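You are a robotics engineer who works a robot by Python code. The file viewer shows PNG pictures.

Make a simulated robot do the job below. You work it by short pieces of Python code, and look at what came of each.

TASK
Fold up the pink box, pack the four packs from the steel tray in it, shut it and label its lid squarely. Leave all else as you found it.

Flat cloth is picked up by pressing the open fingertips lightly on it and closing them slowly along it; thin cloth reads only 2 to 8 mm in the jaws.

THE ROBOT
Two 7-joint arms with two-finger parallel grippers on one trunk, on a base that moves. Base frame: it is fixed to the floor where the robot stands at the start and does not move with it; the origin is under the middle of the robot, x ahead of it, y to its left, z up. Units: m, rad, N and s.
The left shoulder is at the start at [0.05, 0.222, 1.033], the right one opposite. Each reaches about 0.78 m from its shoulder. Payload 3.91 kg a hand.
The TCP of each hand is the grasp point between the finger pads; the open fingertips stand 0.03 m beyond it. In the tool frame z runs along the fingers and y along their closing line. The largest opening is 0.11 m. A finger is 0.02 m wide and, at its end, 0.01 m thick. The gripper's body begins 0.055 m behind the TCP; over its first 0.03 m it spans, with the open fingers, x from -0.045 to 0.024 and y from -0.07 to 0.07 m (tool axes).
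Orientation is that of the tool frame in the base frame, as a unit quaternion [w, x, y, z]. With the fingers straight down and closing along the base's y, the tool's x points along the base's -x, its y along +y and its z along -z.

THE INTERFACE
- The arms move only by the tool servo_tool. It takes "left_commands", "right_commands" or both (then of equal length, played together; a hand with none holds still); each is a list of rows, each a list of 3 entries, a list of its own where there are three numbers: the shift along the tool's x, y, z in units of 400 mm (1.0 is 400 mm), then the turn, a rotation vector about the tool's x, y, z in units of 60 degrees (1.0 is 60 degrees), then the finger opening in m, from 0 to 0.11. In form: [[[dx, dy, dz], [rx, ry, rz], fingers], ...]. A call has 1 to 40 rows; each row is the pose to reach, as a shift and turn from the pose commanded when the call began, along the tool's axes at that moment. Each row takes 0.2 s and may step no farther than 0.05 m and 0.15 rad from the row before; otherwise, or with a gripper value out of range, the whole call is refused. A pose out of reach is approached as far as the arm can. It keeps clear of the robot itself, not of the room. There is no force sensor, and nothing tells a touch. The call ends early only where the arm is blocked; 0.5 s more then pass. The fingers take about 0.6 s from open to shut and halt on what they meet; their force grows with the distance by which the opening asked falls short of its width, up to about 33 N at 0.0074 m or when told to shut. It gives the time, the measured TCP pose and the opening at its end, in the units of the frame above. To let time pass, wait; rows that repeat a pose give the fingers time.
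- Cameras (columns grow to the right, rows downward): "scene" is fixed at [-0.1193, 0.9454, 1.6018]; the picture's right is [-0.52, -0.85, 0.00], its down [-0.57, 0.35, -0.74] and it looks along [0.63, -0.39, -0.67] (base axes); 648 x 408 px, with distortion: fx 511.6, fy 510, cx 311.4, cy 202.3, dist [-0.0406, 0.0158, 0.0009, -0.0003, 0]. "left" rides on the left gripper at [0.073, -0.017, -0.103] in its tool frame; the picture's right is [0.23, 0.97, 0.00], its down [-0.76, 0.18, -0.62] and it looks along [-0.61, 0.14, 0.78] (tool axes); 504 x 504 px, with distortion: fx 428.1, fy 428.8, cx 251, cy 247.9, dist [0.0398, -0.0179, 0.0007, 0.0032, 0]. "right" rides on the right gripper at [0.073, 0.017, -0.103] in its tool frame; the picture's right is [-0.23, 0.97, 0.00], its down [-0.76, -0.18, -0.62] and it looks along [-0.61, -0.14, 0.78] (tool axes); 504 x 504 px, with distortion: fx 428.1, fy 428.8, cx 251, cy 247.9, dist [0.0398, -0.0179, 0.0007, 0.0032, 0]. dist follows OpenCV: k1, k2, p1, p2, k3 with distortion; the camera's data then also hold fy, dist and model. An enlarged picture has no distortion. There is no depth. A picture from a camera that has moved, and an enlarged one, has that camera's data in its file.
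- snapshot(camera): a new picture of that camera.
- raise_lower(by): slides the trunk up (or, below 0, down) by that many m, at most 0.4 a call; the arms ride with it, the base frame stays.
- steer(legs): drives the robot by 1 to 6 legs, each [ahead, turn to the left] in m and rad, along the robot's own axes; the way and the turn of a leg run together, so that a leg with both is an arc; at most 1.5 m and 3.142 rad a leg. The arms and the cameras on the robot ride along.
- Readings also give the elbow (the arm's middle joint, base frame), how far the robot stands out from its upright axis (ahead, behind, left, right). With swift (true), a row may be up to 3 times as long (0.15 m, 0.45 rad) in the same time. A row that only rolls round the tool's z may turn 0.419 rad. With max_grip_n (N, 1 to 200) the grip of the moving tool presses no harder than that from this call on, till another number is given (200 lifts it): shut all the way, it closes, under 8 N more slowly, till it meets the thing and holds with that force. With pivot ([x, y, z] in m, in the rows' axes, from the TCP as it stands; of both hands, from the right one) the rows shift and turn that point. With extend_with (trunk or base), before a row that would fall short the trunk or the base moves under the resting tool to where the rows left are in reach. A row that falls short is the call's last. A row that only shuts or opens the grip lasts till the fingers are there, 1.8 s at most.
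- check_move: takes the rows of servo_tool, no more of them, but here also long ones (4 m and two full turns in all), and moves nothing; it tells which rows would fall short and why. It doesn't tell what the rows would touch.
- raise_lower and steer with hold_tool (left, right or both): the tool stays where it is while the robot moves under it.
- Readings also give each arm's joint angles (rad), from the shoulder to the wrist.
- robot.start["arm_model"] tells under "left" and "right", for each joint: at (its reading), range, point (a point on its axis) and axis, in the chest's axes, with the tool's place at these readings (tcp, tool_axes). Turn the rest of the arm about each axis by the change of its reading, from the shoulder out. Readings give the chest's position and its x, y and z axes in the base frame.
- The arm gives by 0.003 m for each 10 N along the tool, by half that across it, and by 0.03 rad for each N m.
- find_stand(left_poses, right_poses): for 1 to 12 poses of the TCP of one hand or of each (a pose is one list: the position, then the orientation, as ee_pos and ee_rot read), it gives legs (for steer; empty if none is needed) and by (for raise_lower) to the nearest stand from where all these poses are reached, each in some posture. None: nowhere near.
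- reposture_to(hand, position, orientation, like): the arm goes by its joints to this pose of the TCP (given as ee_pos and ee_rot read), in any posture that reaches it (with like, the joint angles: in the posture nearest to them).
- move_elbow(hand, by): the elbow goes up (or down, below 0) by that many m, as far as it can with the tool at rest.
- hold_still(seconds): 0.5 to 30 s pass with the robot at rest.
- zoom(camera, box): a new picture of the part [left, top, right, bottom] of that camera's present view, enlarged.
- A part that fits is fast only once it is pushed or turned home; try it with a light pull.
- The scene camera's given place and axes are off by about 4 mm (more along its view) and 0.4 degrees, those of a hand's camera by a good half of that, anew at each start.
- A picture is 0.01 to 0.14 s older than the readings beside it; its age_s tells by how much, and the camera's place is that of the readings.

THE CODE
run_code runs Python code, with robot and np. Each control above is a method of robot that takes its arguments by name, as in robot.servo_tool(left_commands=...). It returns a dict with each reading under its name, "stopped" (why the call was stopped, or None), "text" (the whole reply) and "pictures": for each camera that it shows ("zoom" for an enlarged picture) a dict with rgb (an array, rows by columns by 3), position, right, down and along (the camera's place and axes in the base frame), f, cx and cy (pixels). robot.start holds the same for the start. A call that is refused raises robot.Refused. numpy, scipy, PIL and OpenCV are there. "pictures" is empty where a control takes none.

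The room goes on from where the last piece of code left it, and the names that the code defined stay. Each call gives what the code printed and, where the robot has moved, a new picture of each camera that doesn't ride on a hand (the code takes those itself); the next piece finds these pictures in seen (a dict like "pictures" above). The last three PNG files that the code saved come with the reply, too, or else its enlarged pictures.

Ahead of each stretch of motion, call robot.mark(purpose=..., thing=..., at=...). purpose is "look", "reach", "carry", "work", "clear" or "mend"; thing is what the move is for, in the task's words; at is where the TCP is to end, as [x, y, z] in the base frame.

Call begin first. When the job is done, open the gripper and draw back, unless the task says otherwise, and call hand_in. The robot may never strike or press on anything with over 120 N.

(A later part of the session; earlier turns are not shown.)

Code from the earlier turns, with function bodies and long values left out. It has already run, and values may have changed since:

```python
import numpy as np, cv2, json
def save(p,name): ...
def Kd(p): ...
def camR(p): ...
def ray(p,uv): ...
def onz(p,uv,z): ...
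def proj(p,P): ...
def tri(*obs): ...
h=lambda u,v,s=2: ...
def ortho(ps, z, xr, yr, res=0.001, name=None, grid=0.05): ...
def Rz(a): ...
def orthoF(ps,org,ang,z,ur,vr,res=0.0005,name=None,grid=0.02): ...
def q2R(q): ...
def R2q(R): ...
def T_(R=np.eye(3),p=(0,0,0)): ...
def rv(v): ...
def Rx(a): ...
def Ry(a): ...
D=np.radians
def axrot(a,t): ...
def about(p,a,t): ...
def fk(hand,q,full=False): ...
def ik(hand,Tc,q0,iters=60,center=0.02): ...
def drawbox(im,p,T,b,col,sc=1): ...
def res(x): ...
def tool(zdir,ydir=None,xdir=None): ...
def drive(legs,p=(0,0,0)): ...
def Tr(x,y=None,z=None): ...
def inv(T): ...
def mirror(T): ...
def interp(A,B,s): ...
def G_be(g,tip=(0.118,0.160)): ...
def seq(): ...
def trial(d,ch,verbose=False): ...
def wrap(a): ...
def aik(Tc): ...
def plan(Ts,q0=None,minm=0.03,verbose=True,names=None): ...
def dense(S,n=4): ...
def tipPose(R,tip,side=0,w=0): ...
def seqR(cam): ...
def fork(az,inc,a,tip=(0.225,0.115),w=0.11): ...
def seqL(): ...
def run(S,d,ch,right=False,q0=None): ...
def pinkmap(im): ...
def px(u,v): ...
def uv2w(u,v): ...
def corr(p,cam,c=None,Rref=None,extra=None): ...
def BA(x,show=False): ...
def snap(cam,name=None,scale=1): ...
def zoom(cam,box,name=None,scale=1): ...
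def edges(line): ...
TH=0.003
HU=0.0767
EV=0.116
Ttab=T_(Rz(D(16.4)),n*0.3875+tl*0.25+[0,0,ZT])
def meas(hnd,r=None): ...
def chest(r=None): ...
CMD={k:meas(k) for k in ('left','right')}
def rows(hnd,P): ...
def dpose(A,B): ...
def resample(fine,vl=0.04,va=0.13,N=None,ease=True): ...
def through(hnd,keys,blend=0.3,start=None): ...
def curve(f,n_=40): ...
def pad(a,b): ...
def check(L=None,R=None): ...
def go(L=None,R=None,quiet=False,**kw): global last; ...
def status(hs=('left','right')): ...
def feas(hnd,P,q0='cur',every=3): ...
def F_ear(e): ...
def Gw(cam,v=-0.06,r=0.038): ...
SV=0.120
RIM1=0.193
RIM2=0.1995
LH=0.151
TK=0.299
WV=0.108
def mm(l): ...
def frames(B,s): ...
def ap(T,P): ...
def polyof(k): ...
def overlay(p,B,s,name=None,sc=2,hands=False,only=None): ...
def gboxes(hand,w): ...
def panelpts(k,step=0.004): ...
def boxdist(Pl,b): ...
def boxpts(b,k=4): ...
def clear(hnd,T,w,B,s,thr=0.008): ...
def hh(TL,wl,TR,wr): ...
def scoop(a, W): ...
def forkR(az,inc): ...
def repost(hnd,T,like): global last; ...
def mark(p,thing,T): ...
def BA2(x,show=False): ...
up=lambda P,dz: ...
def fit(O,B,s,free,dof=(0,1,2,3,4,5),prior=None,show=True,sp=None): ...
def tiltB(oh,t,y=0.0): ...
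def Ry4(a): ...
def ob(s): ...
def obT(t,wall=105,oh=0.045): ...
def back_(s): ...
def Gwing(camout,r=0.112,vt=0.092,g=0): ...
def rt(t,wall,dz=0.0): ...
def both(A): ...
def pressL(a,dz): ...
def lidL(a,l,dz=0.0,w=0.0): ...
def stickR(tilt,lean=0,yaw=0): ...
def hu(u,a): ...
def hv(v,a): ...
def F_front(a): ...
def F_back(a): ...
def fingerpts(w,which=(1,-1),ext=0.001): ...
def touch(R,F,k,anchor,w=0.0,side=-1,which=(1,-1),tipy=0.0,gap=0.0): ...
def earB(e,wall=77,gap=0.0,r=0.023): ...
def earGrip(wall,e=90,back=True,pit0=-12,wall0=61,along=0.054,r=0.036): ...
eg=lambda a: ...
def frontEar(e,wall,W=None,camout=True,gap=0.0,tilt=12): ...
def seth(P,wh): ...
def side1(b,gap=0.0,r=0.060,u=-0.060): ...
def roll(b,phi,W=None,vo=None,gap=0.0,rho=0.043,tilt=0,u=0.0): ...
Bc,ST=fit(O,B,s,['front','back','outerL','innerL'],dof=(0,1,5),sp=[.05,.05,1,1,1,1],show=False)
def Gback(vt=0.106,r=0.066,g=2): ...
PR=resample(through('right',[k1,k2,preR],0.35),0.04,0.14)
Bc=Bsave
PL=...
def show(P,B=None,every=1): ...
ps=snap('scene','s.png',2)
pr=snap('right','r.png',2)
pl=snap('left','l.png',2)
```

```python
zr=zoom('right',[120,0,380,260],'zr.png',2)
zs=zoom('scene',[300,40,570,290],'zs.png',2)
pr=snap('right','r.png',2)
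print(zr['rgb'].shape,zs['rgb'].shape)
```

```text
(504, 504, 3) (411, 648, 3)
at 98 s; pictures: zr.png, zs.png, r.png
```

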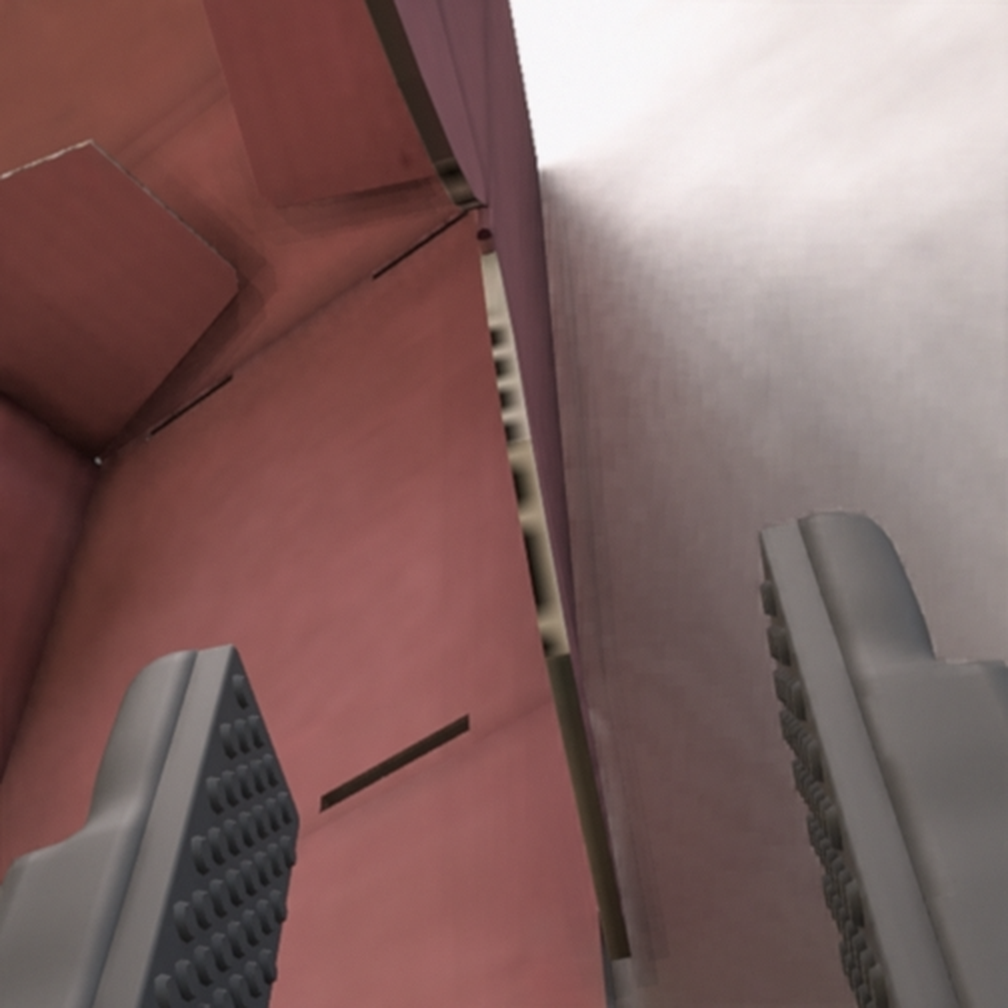

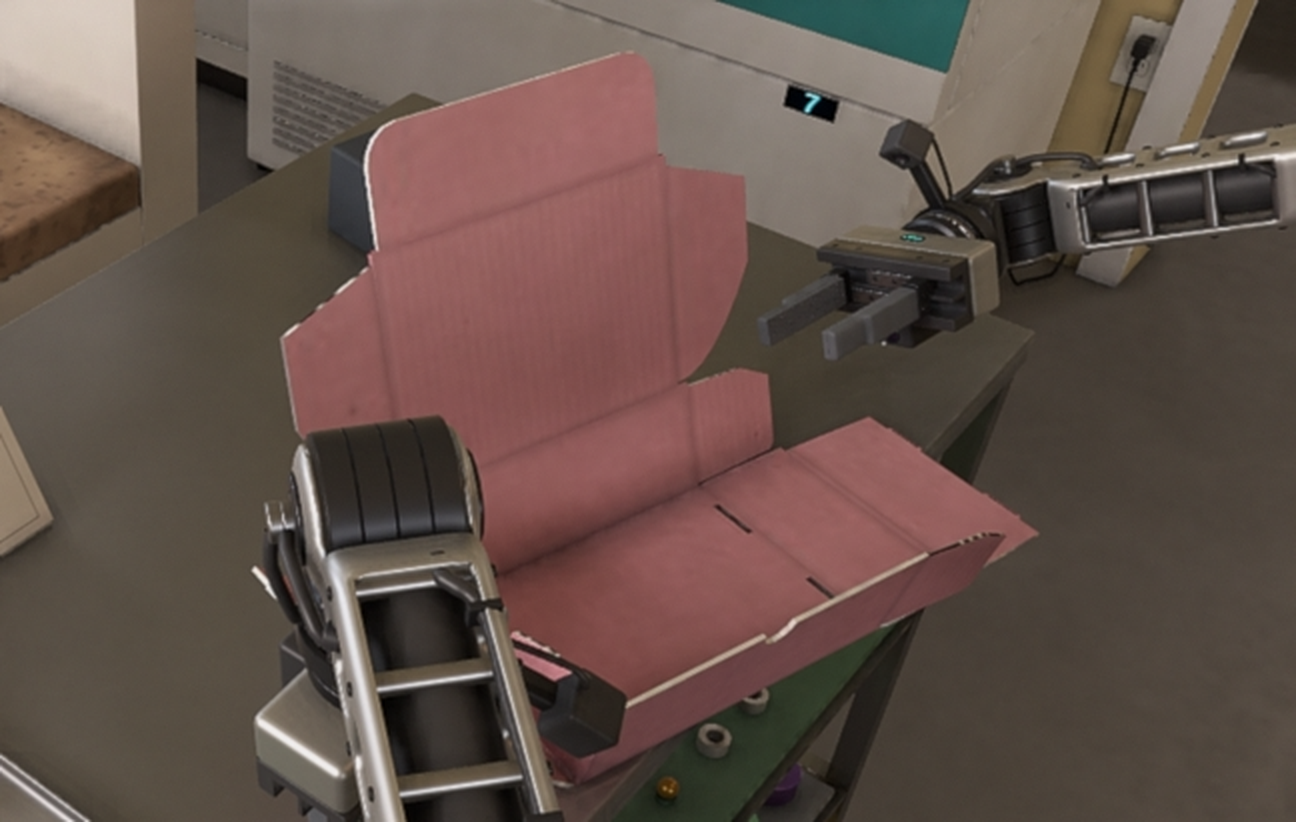

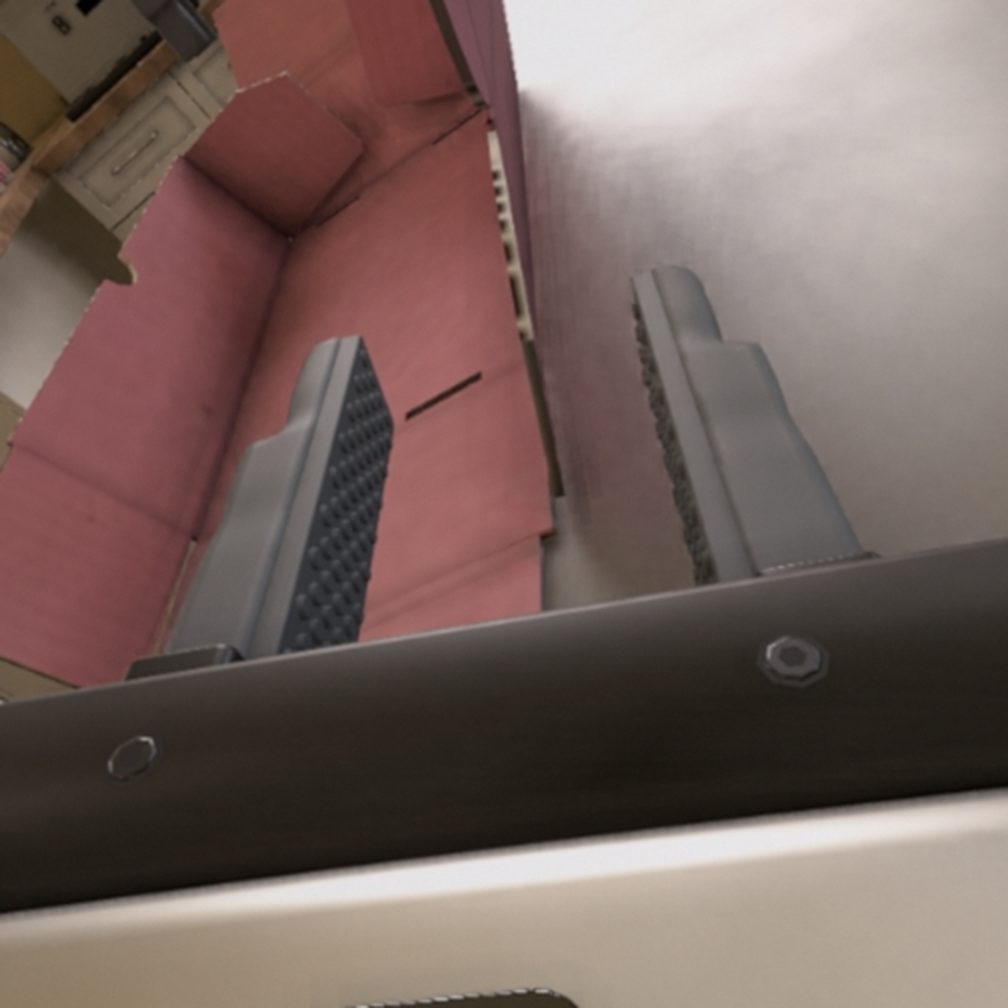

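```python
O=[(zr,2,'floor',(25,-110),(321,796)),(zr,2,'floor',(56,-110),(469,715)),(zr,2,'floor',(56,-114.3),(469,729)),(zr,2,'floor',(25,-114.3),(321,811)),
(zr,2,'floor',(-76.7,118),(98,461)),(pr,2,'outerR',(78.5,193),(553,531)),(pr,2,'front',(-150.2,-116),(10,441)),(pr,2,'front',(-150.2,116),(183,158)),
(zr,2,'ebR',(132,188.3,-1.5),(559,655)),(zr,2,'ebR',(84,188.3,-1.5),(620,958)),
(zs,2,'floor',(56,-112),(717,505)),(zs,2,'floor',(25,-112),(749,531)),(zs,2,'floor',(-25,-112),(810,578)),
(zs,2,'innerR',(71.5,270),(869,417)),(zs,2,'innerR',(-71.5,270),(1038,533)),(zs,2,'wingR',(272,171.8),(745,177)),(zs,2,'wingL',(272,171.8),(285,338)),(zs,2,'innerL',(71.5,270),(255,568)),
(zs,2,'ebR',(132,188.3),(769,375)),(zs,2,'efR',(-132,188.3),(1002,536))]
B1,S1=fit(O,Bc,ST,['front','back','lid','outerL','outerR','ebR'],dof=(0,1,5))
B2,S2=fit(O[:10],Bc,ST,['front','back'],dof=(0,1,2,5))
B3,S3=fit(O[10:],Bc,ST,['front','back','lid','outerL'],dof=(0,1,5))
```

```text
floor [  25. -110.] 2.9
  floor [  56. -110.] 2.1
  floor [  56.  -114.3] 2.3
  floor [  25.  -114.3] 2.8
  floor [-76.7 118. ] 4.6
  outerR [ 78.5 193. ] 1.1
  front [-150.2 -116. ] 3.4
  front [-150.2  116. ] 1.1
  ebR [132.  188.3  -1.5] 1.8
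  ebR [ 84.  188.3  -1.5] 2.1
  floor [  56. -112.] 3.9
  floor [  25. -112.] 4.1
  floor [ -25. -112.] 4.0
  innerR [ 71.5 270. ] 0.3
  innerR [-71.5 270. ] 1.9
  wingR [272.  171.8] 0.6
  wingL [272.  171.8] 4.4
  innerL [ 71.5 270. ] 1.4
  ebR [132.  188.3] 2.5
  efR [-132.   188.3] 3.4
box in table frame mm [56.8  0.7  3. ] rot deg [  0.    0.  -16.9] {'front': np.float64(78.7), 'back': np.float64(67.7), 'lid': np.float64(4.3), 'outerL': np.float64(42.5), 'outerR': np.float64(1.3), 'ebR': np.float64(-2.4)}
  floor [  25. -110.] 0.6
  floor [  56. -110.] 0.2
  floor [  56.  -114.3] 0.2
  floor [  25.  -114.3] 0.4
  floor [-76.7 118. ] 1.6
  outerR [ 78.5 193. ] 1.1
  front [-150.2 -116. ] 0.5
  front [-150.2  116. ] 2.3
  ebR [132.  188.3  -1.5] 0.2
  ebR [ 84.  188.3  -1.5] 2.8
box in table frame mm [57.3 -0.6  6.4] rot deg [  0.    0.  -16.9] {'front': np.float64(79.2), 'back': np.float64(62.9)}
  floor [  56. -112.] 0.8
  floor [  25. -112.] 1.3
  floor [ -25. -112.] 0.8
  innerR [ 71.5 270. ] 0.8
  innerR [-71.5 270. ] 1.3
  wingR [272.  171.8] 1.7
  wingL [272.  171.8] 1.6
  innerL [ 71.5 270. ] 0.3
  ebR [132.  188.3] 0.3
  efR [-132.   188.3] 2.4
box in table frame mm [57.6 -4.3  3. ] rot deg [  0.    0.  -16.6] {'front': np.float64(73.3), 'back': np.float64(64.5), 'lid': np.float64(9.4), 'outerL': np.float64(41.1)}
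at 98 s; pictures: none, as the robot has not moved
```

```python
Bc=Ttab@T_(Rz(D(-16.8)),[0.0573,-0.0030,0.003]); ST.update(back=66.0,lid=6.5,outerL=42.0,front=78.5)
Fb=Bc@F_back(D(ST['back']))
keys=[(Fb@Gback(0.16,0.068,3),0.04),(Fb@Gback(0.12),0.03),(Fb@Gback(),0.026)]
P=resample(through('right',keys),vl=0.03,va=0.1)
show(P)
for T,w in P: print(clear('right',T,w,Bc,ST,0.005))
check(R=P)
```

```text
0 [ 105. -202.   64.] z [-0.04  1.   -0.09] x [0.37 0.09 0.92] w 0.044
1 [ 104. -174.   62.] z [-0.03  1.   -0.06] x [0.39 0.07 0.92] w 0.041
2 [ 104. -147.   60.] z [-0.02  1.   -0.04] x [0.41 0.05 0.91] w 0.037
3 [ 104. -120.   59.] z [-0.01  1.   -0.03] x [0.41 0.04 0.91] w 0.030
4 [ 104. -106.   59.] z [-0.01  1.   -0.03] x [0.41 0.03 0.91] w 0.026
[]
[]
[]
[]
['rail/ebR 2']
every row is in reach
at 98 s; pictures: scene
```

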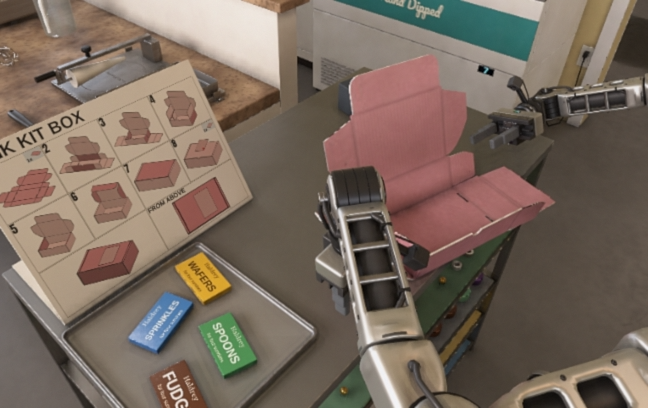

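```python
P=P+[(P[-1][0],0.0)]
mark('mend','pink box',P[-1][0])
go(R=P,max_grip_n=33)
pr=snap('right','r.png',2); zs=zoom('scene',[300,40,570,290],'zs.png',2)
overlay(pr,Bc,ST,'r.png',2); overlay(zs,Bc,ST,'zs.png',2)
```

```text
right t=99.9 err mm (table axes) [ 0.6  1.4 -0.3] rot deg [ 0.3 -0.1  0.1] w 0.0025 q [ 1.28  1.02 -1.76  1.49  0.27  0.83 -1.74] chest z 1.1439
at 100 s; pictures: scene, r.png, zs.png
```

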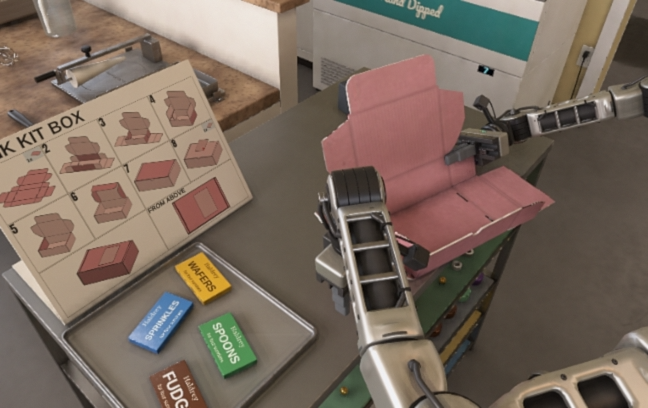

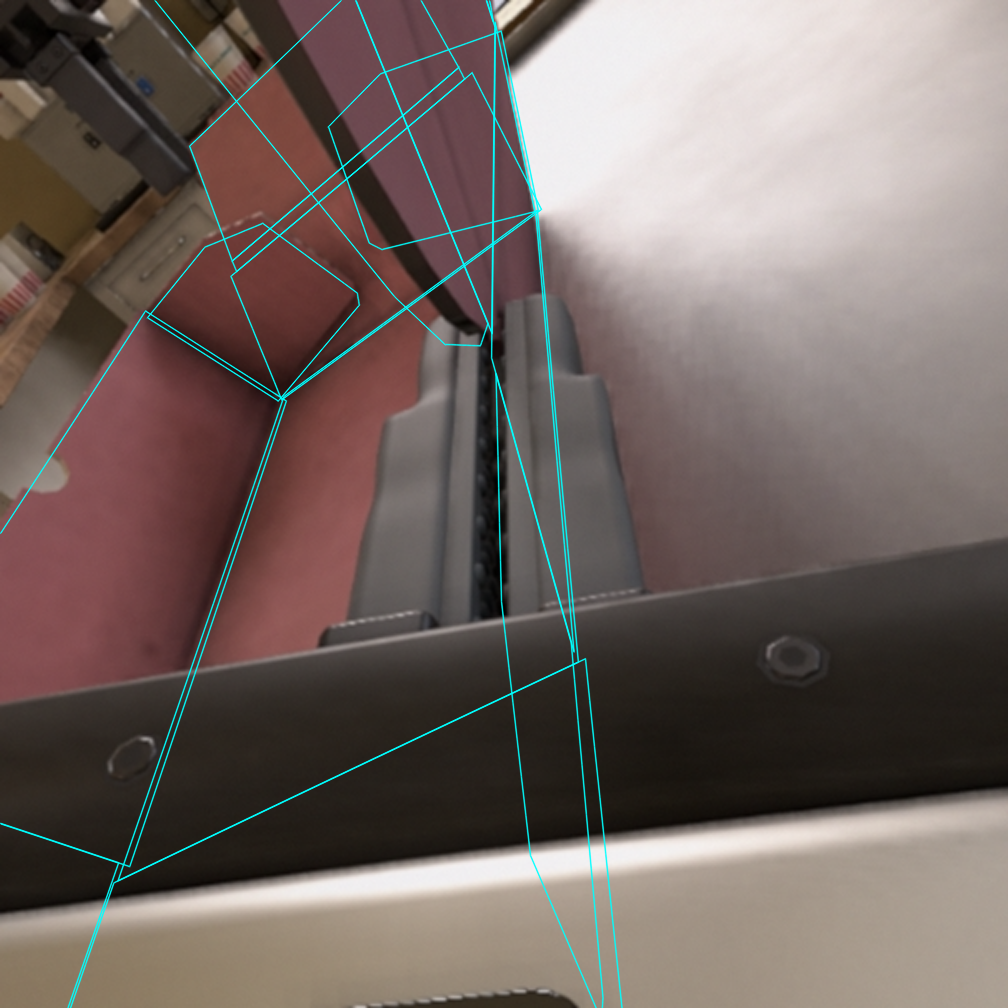

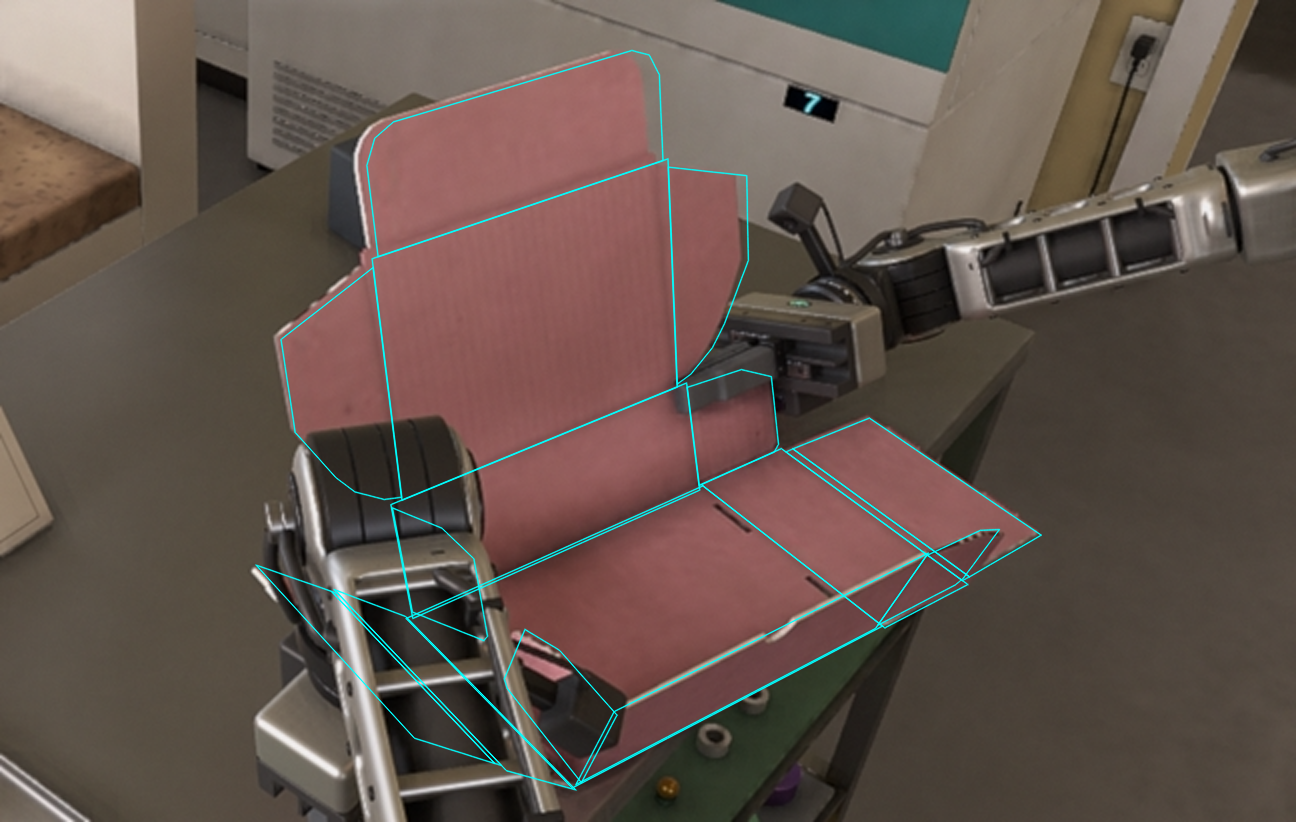

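```python
G_R=Gback()
ST['lid']=3.0
Bg=Ttab@T_(np.eye(3),[0.037,-0.002,0.003])
B0=Bc.copy(); w0=ST['back']
def rr(s):
    return (interp(B0,Bg,s)@F_back(D(w0+(81-w0)*s))@G_R,0.0)
PR=resample(curve(rr),vl=0.015,va=0.05)
print(len(PR))
def roll(b,phi,W=None,vo=None,gap=0.0,rho=0.043,tilt=0,u=0.0,lean=0,B=None):
    B=Bc if B is None else B
    F=frames(B,dict(ST,outerL=b,rimL=phi/2,innerL=phi/2))['innerL']; R=B[:3,:3]@stickR(tilt,lean)
    T=touch(R,F,'innerL',(u,RIM2+rho),w=0.0,which=(-1,),tipy=-0.005,gap=gap)
    if W is None: W=vo-ap(inv(B)@T,[0,0,0.03])[0][1]
    return (T@Tr(0,W/2,0),float(W))
for b,phi in [(42,0),(50,0),(57,0),(68,5),(78,22),(86,40),(90,55),(90,75),(90,95)]:
    T,w=roll(b,phi,W=0.05,u=0.028,lean=8,B=Bg)
    print(b,phi,(ap(inv(Bg)@T,[0,-w/2-0.005,0.03])[0]*1000).round(0),clear('left',T,w,Bg,dict(ST,back=81,outerL=b,rimL=phi/2,innerL=phi/2),0.015))
print('left now',(ap(inv(Bg)@CMD['left'],[0,-0.03,0.03])[0]*1000).round(0))
for s in np.linspace(0,1,6): print(clear('left',CMD['left'],0.05,interp(B0,Bg,s),ST,0.03))
```

```text
9
42 0 [ 28. 243.  45.] ['fing-1/innerL -0']
50 0 [ 28. 228.  68.] ['fing-1/innerL -0']
57 0 [ 28. 213.  84.] ['tip-1/innerL 12', 'fing-1/innerL -0']
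68 5 [ 28. 182. 107.] ['tip-1/innerL 7', 'fing-1/innerL 0']
78 22 [ 28. 135. 120.] ['tip-1/innerL 1', 'fing-1/innerL -0']
86 40 [ 28. 102. 115.] ['tip-1/innerL -0', 'fing-1/innerL 9']
90 55 [ 28.  85. 106.] ['tip-1/innerL 1']
90 75 [28. 76. 92.] ['tip-1/innerL 1']
90 95 [28. 72. 76.] ['tip+1/ebL 12', 'tip+1/outerL 6', 'tip+1/rimL 6', 'tip+1/innerL 10', 'tip-1/innerL 1']
left now [ -4. 259.  88.]
['tip-1/innerL 17', 'fing-1/innerL 20']
['tip-1/innerL 13', 'fing-1/innerL 17']
['tip-1/innerL 14', 'fing-1/innerL 18']
['tip-1/innerL 18', 'fing-1/innerL 21']
['tip-1/innerL 21', 'fing-1/innerL 23']
['tip-1/innerL 22', 'fing-1/innerL 24']
at 100 s; pictures: none, as the robot has not moved
```

```python
RL=Bg[:3,:3]@stickR(0,8)
def Lp(u,v,w,W,R=None,B=None):
    B=Bg if B is None else B
    R=RL if R is None else R
    T=T_(R,ap(B,[u,v,w])[0]-R@np.array([0,-W/2-0.005,0.03])); return (T,W)
pre=Lp(0.028,0.255,0.086,0.05)
fine=through('left',[(Tr(Bg[:3,1]*0.004)@CMD['left'],0.05),pre])
PL=resample(fine,N=len(PR))
for i,(T,w) in enumerate(PL):
    s=(i+0.5)/(len(PL)-1) if i<len(PL)-1 else 1
    print(clear('left',T,w,interp(B0,Bg,min(s,1)),dict(ST,back=66+15*s),0.02))
check(PL,PR)
mark('mend','pink box',PR[-1][0])
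go(PL,PR)
Bc=Bg.copy(); ST['back']=81.0
zs=zoom('scene',[300,40,570,290],'zs.png',2); pl=snap('left','l.png',2); pr=snap('right','r.png',2)
overlay(pr,Bc,ST,'r.png',2); overlay(zs,Bc,ST,'zs.png',2); overlay(pl,Bc,ST,'l.png',2)
```

```text
['tip-1/innerL 17', 'fing-1/innerL 20']
['tip-1/innerL 15', 'fing-1/innerL 18']
['tip-1/innerL 15', 'fing-1/innerL 17']
['tip-1/innerL 17', 'fing-1/innerL 18']
['tip-1/innerL 19', 'fing-1/innerL 19']
['tip-1/innerL 19', 'fing-1/innerL 19']
['tip-1/innerL 19', 'fing-1/innerL 18']
['tip-1/innerL 18', 'fing-1/innerL 16']
['tip-1/innerL 17', 'fing-1/innerL 16']
every row is in reach
left t=102.1 err mm (table axes) [ 1.4 -0.8  0.9] rot deg [ 0.2 -0.  -0.1] w 0.0501 q [ 1.6   1.02 -1.41  1.81  1.53 -1.65  0.76] chest z 1.1439
right t=102.1 err mm (table axes) [-0.2 -2.   0.6] rot deg [ 0.4 -0.1 -0.1] w 0.0025 q [ 1.31  0.82 -1.74  1.21  0.1   1.16 -1.84] chest z 1.1439
at 102 s; pictures: scene, r.png, zs.png, l.png
```

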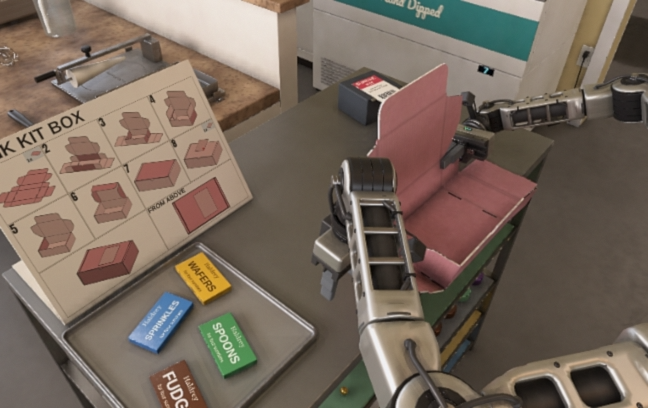

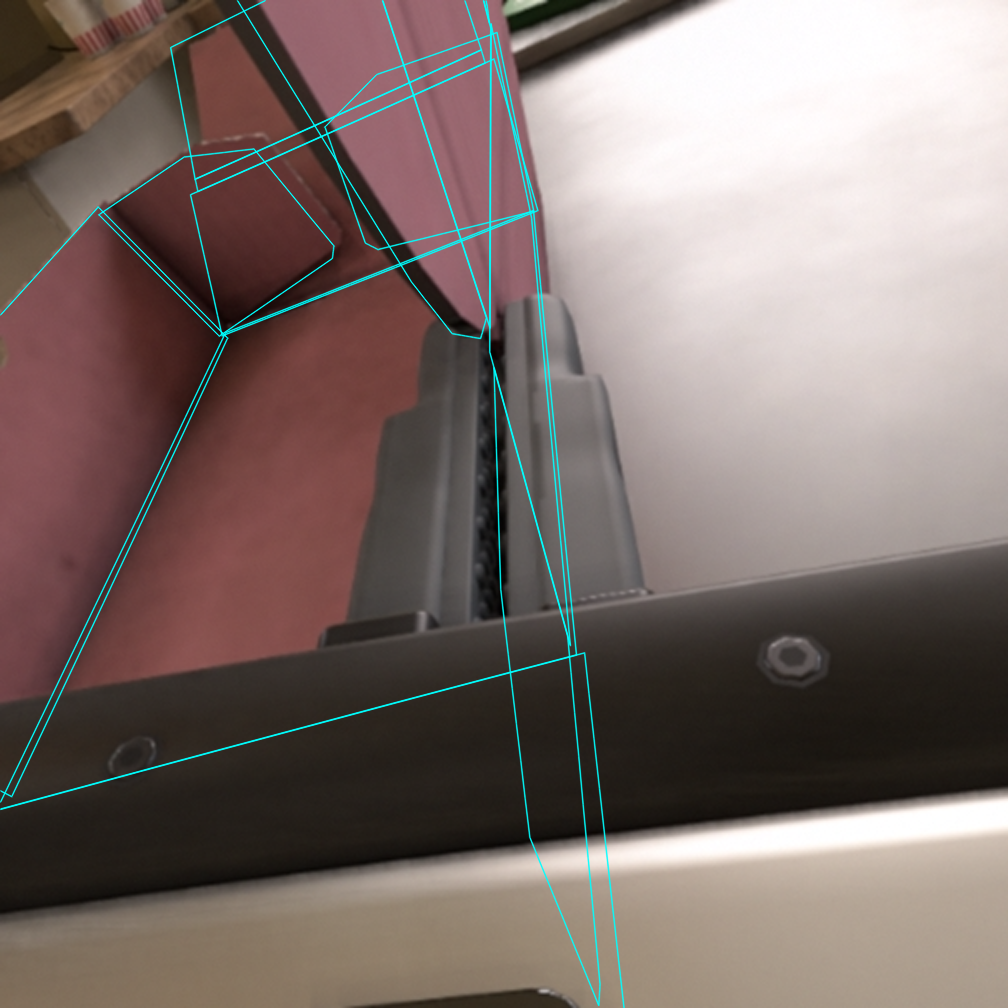

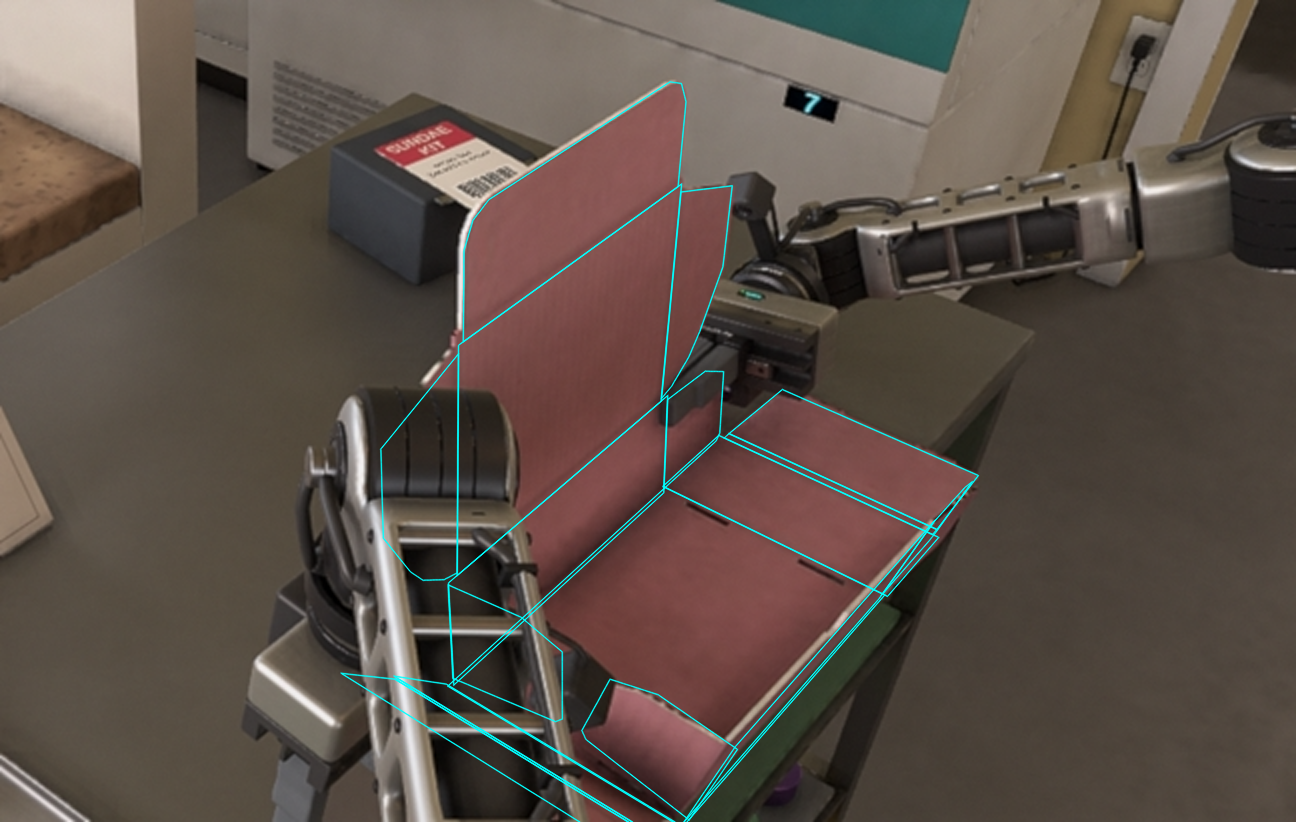

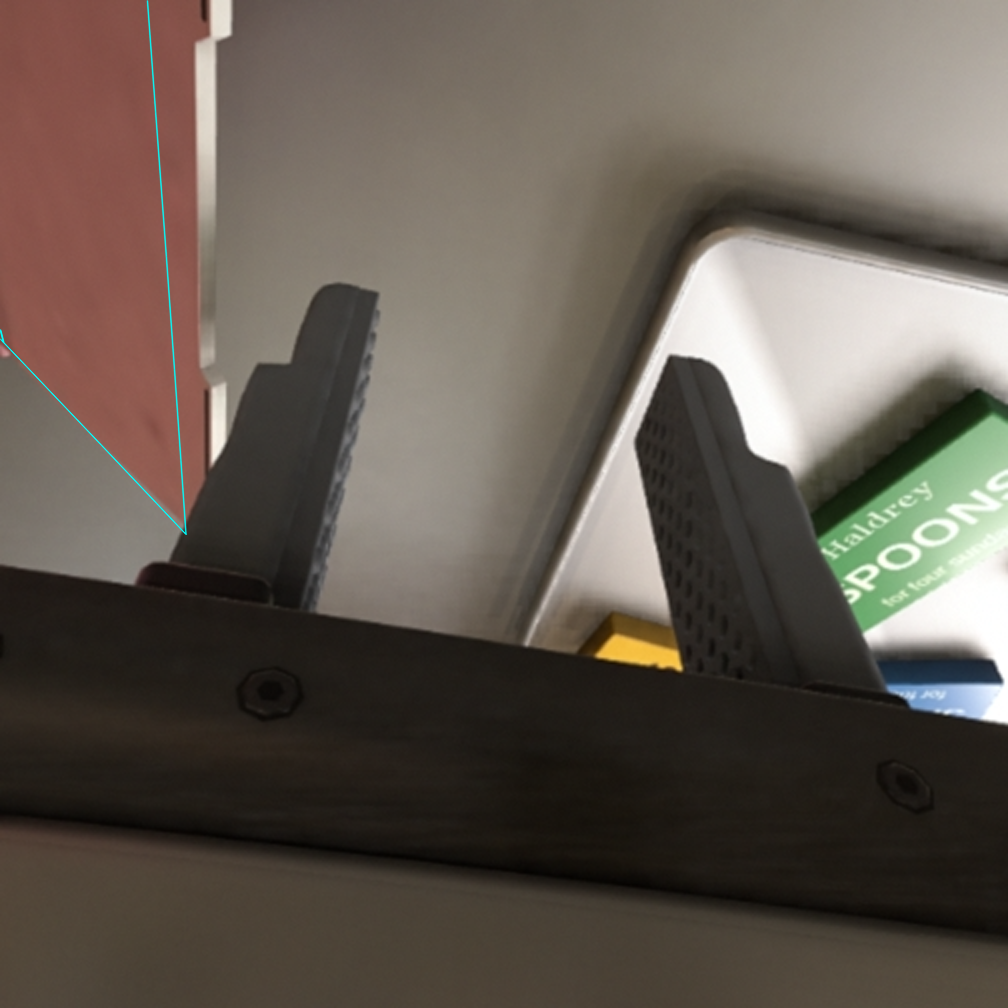

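```python
Bc=Ttab@T_(np.eye(3),[0.037,-0.0005,0.003]); BgR=Bg.copy()
U0=0.006
sched=[(41,0,0.05),(50,0,0.05),(57,0,0.05),(68,5,0.05),(78,22,0.053),(86,40,0.057),(90,55,0.062),(90,75,0.068),(90,95,0.07)]
keys=[Lp(U0+0.004,0.256,0.052,0.05,R=Bc[:3,:3]@stickR(0,1),B=Bc)]+[roll(b,ph,W=W,u=U0) for b,ph,W in sched]
PL=resample(through('left',keys,blend=0.35),vl=0.02,va=0.08)
show(PL)
# right: erect back wall late
n=len(PL); tipv=[ap(inv(Bc)@T,[0,-w/2-0.005,0.03])[0] for T,w in PL]
bk=[81+7*np.clip((0.108-t[2])/0.03,0,1) if t[1]<0.095 else 81 for t in tipv]
PR=[(BgR@F_back(D(b))@G_R,0.0) for b in bk]; print(np.round(bk,1))
for (b,ph,W),k in zip(sched,keys[1:]):
    print(b,ph,clear('left',k[0],k[1],Bc,dict(ST,back=81 if ph<60 else 88,outerL=b,rimL=ph/2,innerL=ph/2),0.012), '%.0f'%(hh(k[0],k[1],PR[-1][0],0)*1000))
check(PL,PR)
```

```text
0 [ 23. 284.  77.] z [ 0.11 -0.   -0.99] x [-0.99  0.   -0.11] w 0.050
1 [ 14. 285.  60.] z [ 0.04  0.   -1.  ] x [-1.   -0.   -0.04] w 0.050
2 [  7. 277.  45.] z [ 0.  0. -1.] x [-1. -0. -0.] w 0.050
3 [  6. 264.  58.] z [ 0.  0. -1.] x [-1.  0.  0.] w 0.050
4 [  6. 253.  73.] z [ 0.  0. -1.] x [-1.  0.  0.] w 0.050
5 [  6. 240.  86.] z [ 0.  0. -1.] x [-1.  0.  0.] w 0.050
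6 [  6. 225.  98.] z [ 0.  0. -1.] x [-1.  0.  0.] w 0.050
7 [  6. 208. 107.] z [ 0.  0. -1.] x [-1.  0.  0.] w 0.050
8 [  6. 190. 113.] z [ 0.  0. -1.] x [-1.  0.  0.] w 0.051
9 [  6. 172. 118.] z [ 0.  0. -1.] x [-1.  0.  0.] w 0.053
10 [  6. 153. 118.] z [ 0.  0. -1.] x [-1.  0.  0.] w 0.055
11 [  6. 134. 114.] z [ 0.  0. -1.] x [-1.  0.  0.] w 0.058
12 [  6. 119. 103.] z [ 0.  0. -1.] x [-1.  0.  0.] w 0.063
13 [  6. 113.  84.] z [ 0.  0. -1.] x [-1.  0.  0.] w 0.069
14 [  6. 112.  75.] z [ 0.  0. -1.] x [-1.  0.  0.] w 0.070
[81.  81.  81.  81.  81.  81.  81.  81.  81.  81.  81.  81.  82.3 86.5 88. ]
41 0 ['fing-1/innerL -0'] 326
50 0 ['fing-1/innerL -0'] 315
57 0 ['tip-1/innerL 11', 'fing-1/innerL -1'] 305
68 5 ['tip-1/innerL 7', 'fing-1/innerL -0'] 285
78 22 ['tip-1/innerL 0', 'fing-1/innerL 0'] 247
86 40 ['tip-1/innerL 0', 'fing-1/innerL 10'] 215
90 55 ['tip-1/innerL -0'] 196
90 75 ['tip-1/innerL 0'] 185
90 95 ['tip-1/innerL 1'] 179
every row is in reach
at 102 s; pictures: scene
```

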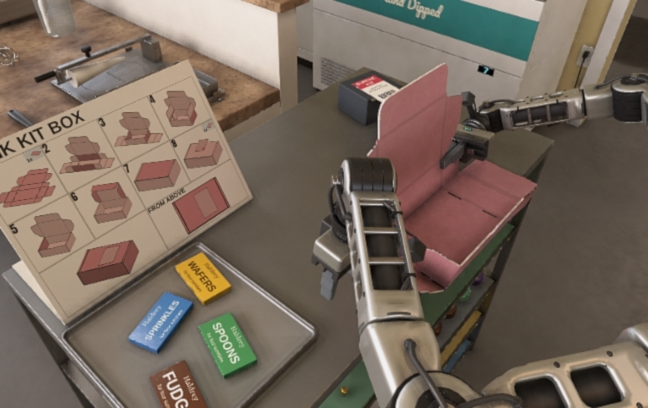

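```python
mark('work','pink box',PL[-1][0])
go(PL[:12])
ST.update(outerL=86.0,rimL=20.0,innerL=20.0)
zs=zoom('scene',[330,100,570,330],'zs.png',2); pl=snap('left','l.png',2); pr=snap('right','r.png',2)
overlay(pr,Bc,ST,'r.png',2); overlay(zs,Bc,ST,'zs.png',2); overlay(pl,Bc,ST,'l.png',2)
```

```text
left t=104.9 err mm (table axes) [-0.2  0.1  1.1] rot deg [ 0.2 -0.  -0.1] w 0.0573 q [ 1.67  0.6  -1.4   1.73  1.69 -1.79  1.13] chest z 1.1428
at 105 s; pictures: scene, r.png, zs.png, l.png
```

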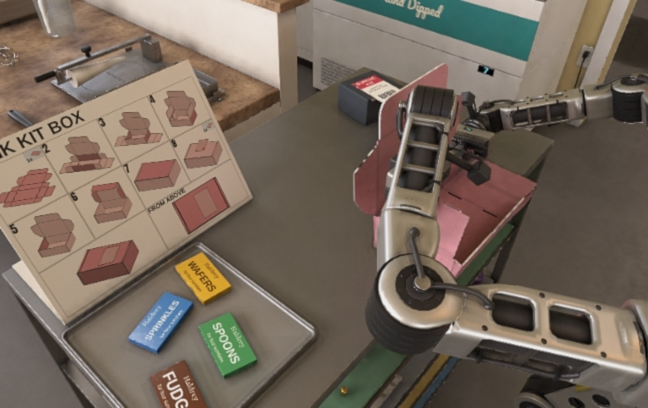

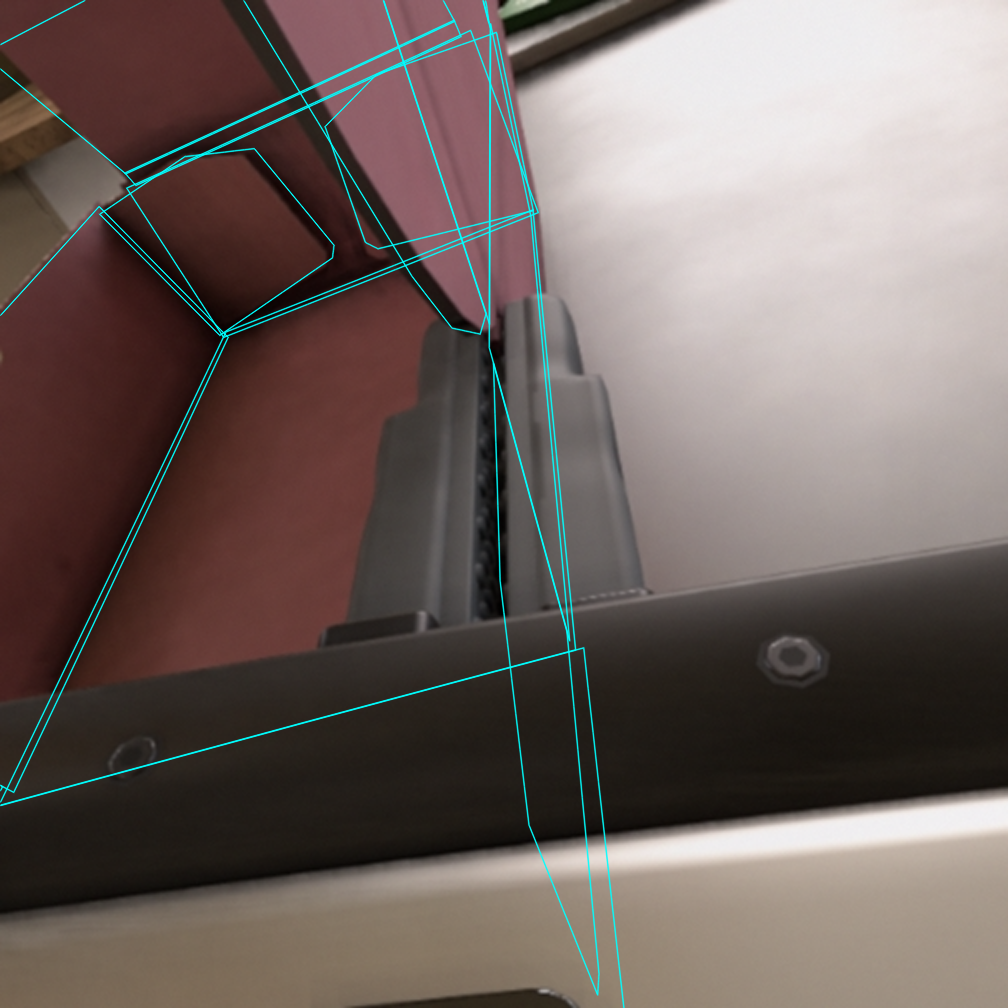

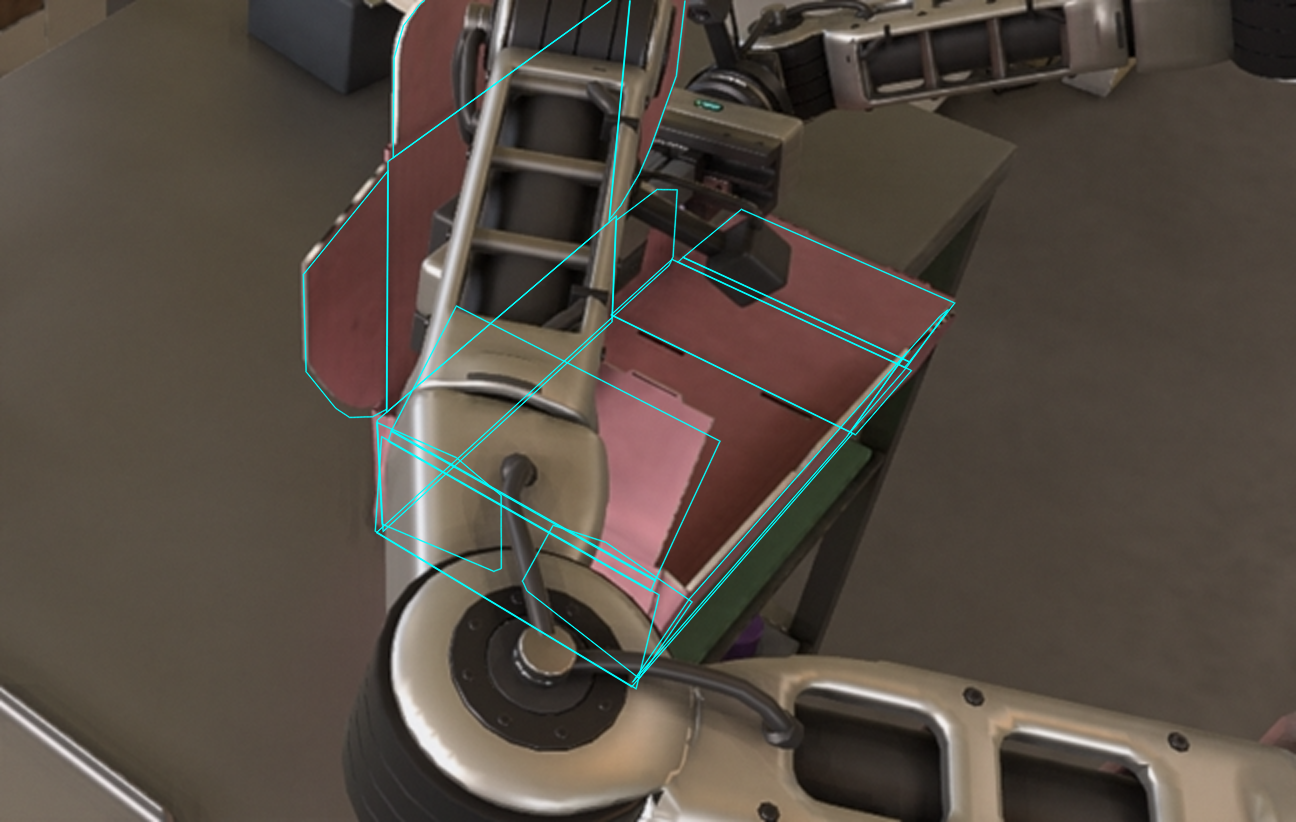

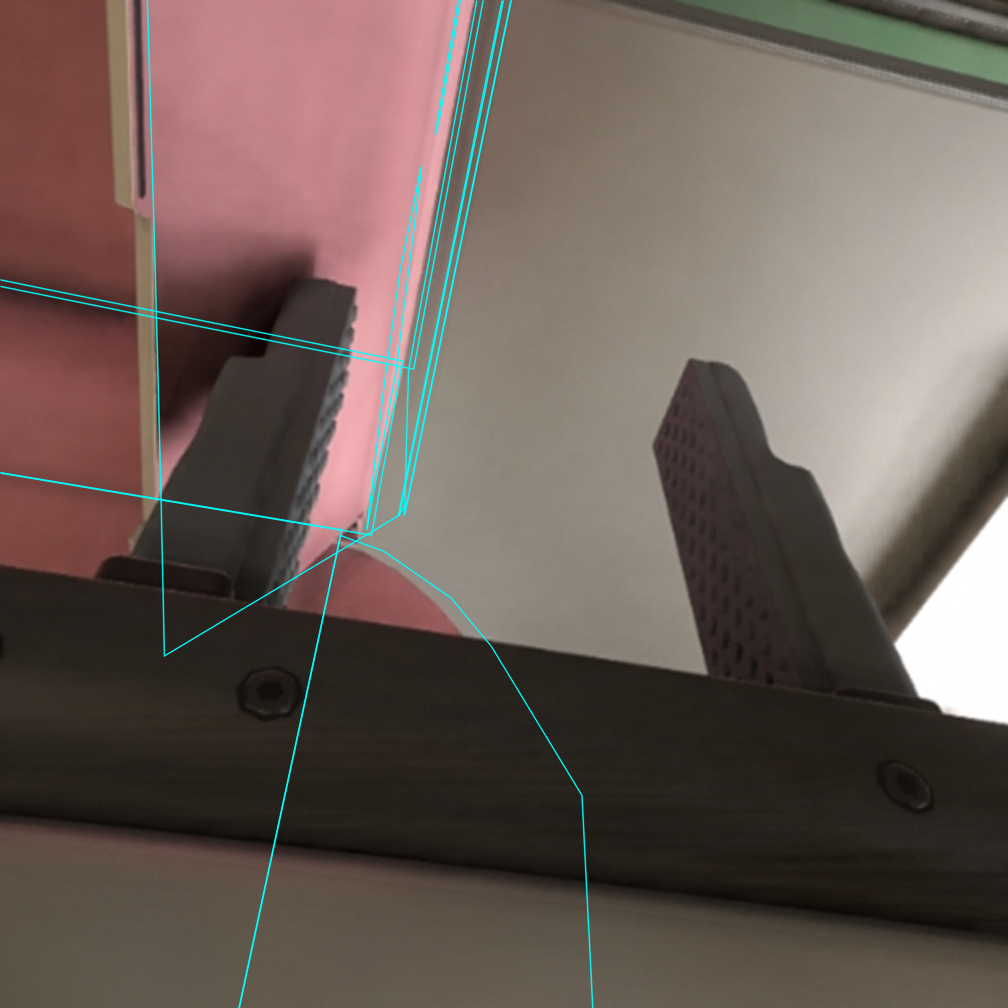

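```python
sched=[(90,55,0.062,None),(90,75,0.066,None),(90,95,0.066,None),(90,110,None,0.131),(90,125,None,0.126)]
keys=[roll(b,ph,W=W,vo=vo,u=U0) for b,ph,W,vo in sched]
PL=resample(through('left',keys,blend=0.35),vl=0.014,va=0.08)
show(PL)
bk=np.interp(np.arange(len(PL)),[0,3],[82,88.5])
PR=[(BgR@F_back(D(b))@G_R,0.0) for b in bk]
for (b,ph,W,vo),k in zip(sched,keys):
    print(b,ph,'W %.3f'%k[1],clear('left',k[0],k[1],Bc,dict(ST,back=88,outerL=b,rimL=ph/2,innerL=ph/2),0.010))
check(PL,PR)
```

```text
0 [  6. 129. 111.] z [ 0.  0. -1.] x [-1.  0.  0.] w 0.059
1 [  6. 120. 104.] z [ 0.  0. -1.] x [-1.  0.  0.] w 0.062
2 [  6. 115.  93.] z [ 0.  0. -1.] x [-1.  0.  0.] w 0.065
3 [  6. 112.  82.] z [ 0.  0. -1.] x [-1.  0.  0.] w 0.066
4 [  6. 108.  71.] z [ 0.  0. -1.] x [-1.  0.  0.] w 0.061
5 [  6. 104.  60.] z [ 0.  0. -1.] x [-1.  0.  0.] w 0.050
6 [  6. 104.  54.] z [ 0.  0. -1.] x [-1.  0.  0.] w 0.045
90 55 W 0.062 ['tip-1/innerL -0']
90 75 W 0.066 ['tip-1/innerL 0']
90 95 W 0.066 ['tip-1/innerL 1']
90 110 W 0.053 ['tip+1/outerL 10', 'tip+1/rimL 9', 'tip-1/innerL 1']
90 125 W 0.045 ['tip+1/outerL 4', 'fing+1/outerL 8', 'tip+1/rimL 4', 'fing+1/rimL 8', 'tip-1/innerL 1']
every row is in reach
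at 105 s; pictures: scene
```

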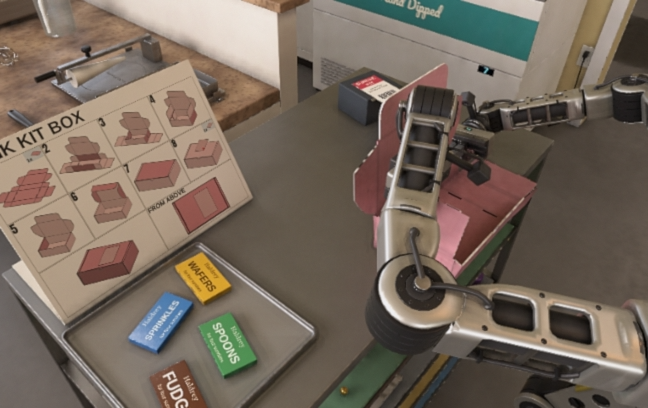

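```python
mark('work','pink box',PL[-1][0])
go(PL,PR)
ST.update(outerL=90.0,rimL=62.5,innerL=62.5,back=88.5)
zs=zoom('scene',[330,100,570,330],'zs.png',2); pl=snap('left','l.png',2); pr=snap('right','r.png',2)
overlay(pr,Bc,ST,'r.png',2,only=['floor','front','outerL','innerL','rimL']); overlay(zs,Bc,ST,'zs.png',2,only=['floor','front','outerL','innerL','rimL','lid']); overlay(pl,Bc,ST,'l.png',2,only=['floor','back','outerL','innerL','rimL'])
```

```text
left t=106.8 err mm (table axes) [ 0.3 -2.2  8.9] rot deg [-1.  -0.4  0. ] w 0.0445 q [ 1.58  0.54 -1.46  1.74  1.6  -1.67  1.18] chest z 1.1435
right t=106.8 err mm (table axes) [ 1.  -1.4  1.3] rot deg [ 0.2 -0.1 -0.4] w 0.0025 q [ 1.31  0.85 -1.74  1.27  0.1   1.13 -1.98] chest z 1.1435
at 107 s; pictures: scene, r.png, zs.png, l.png
```

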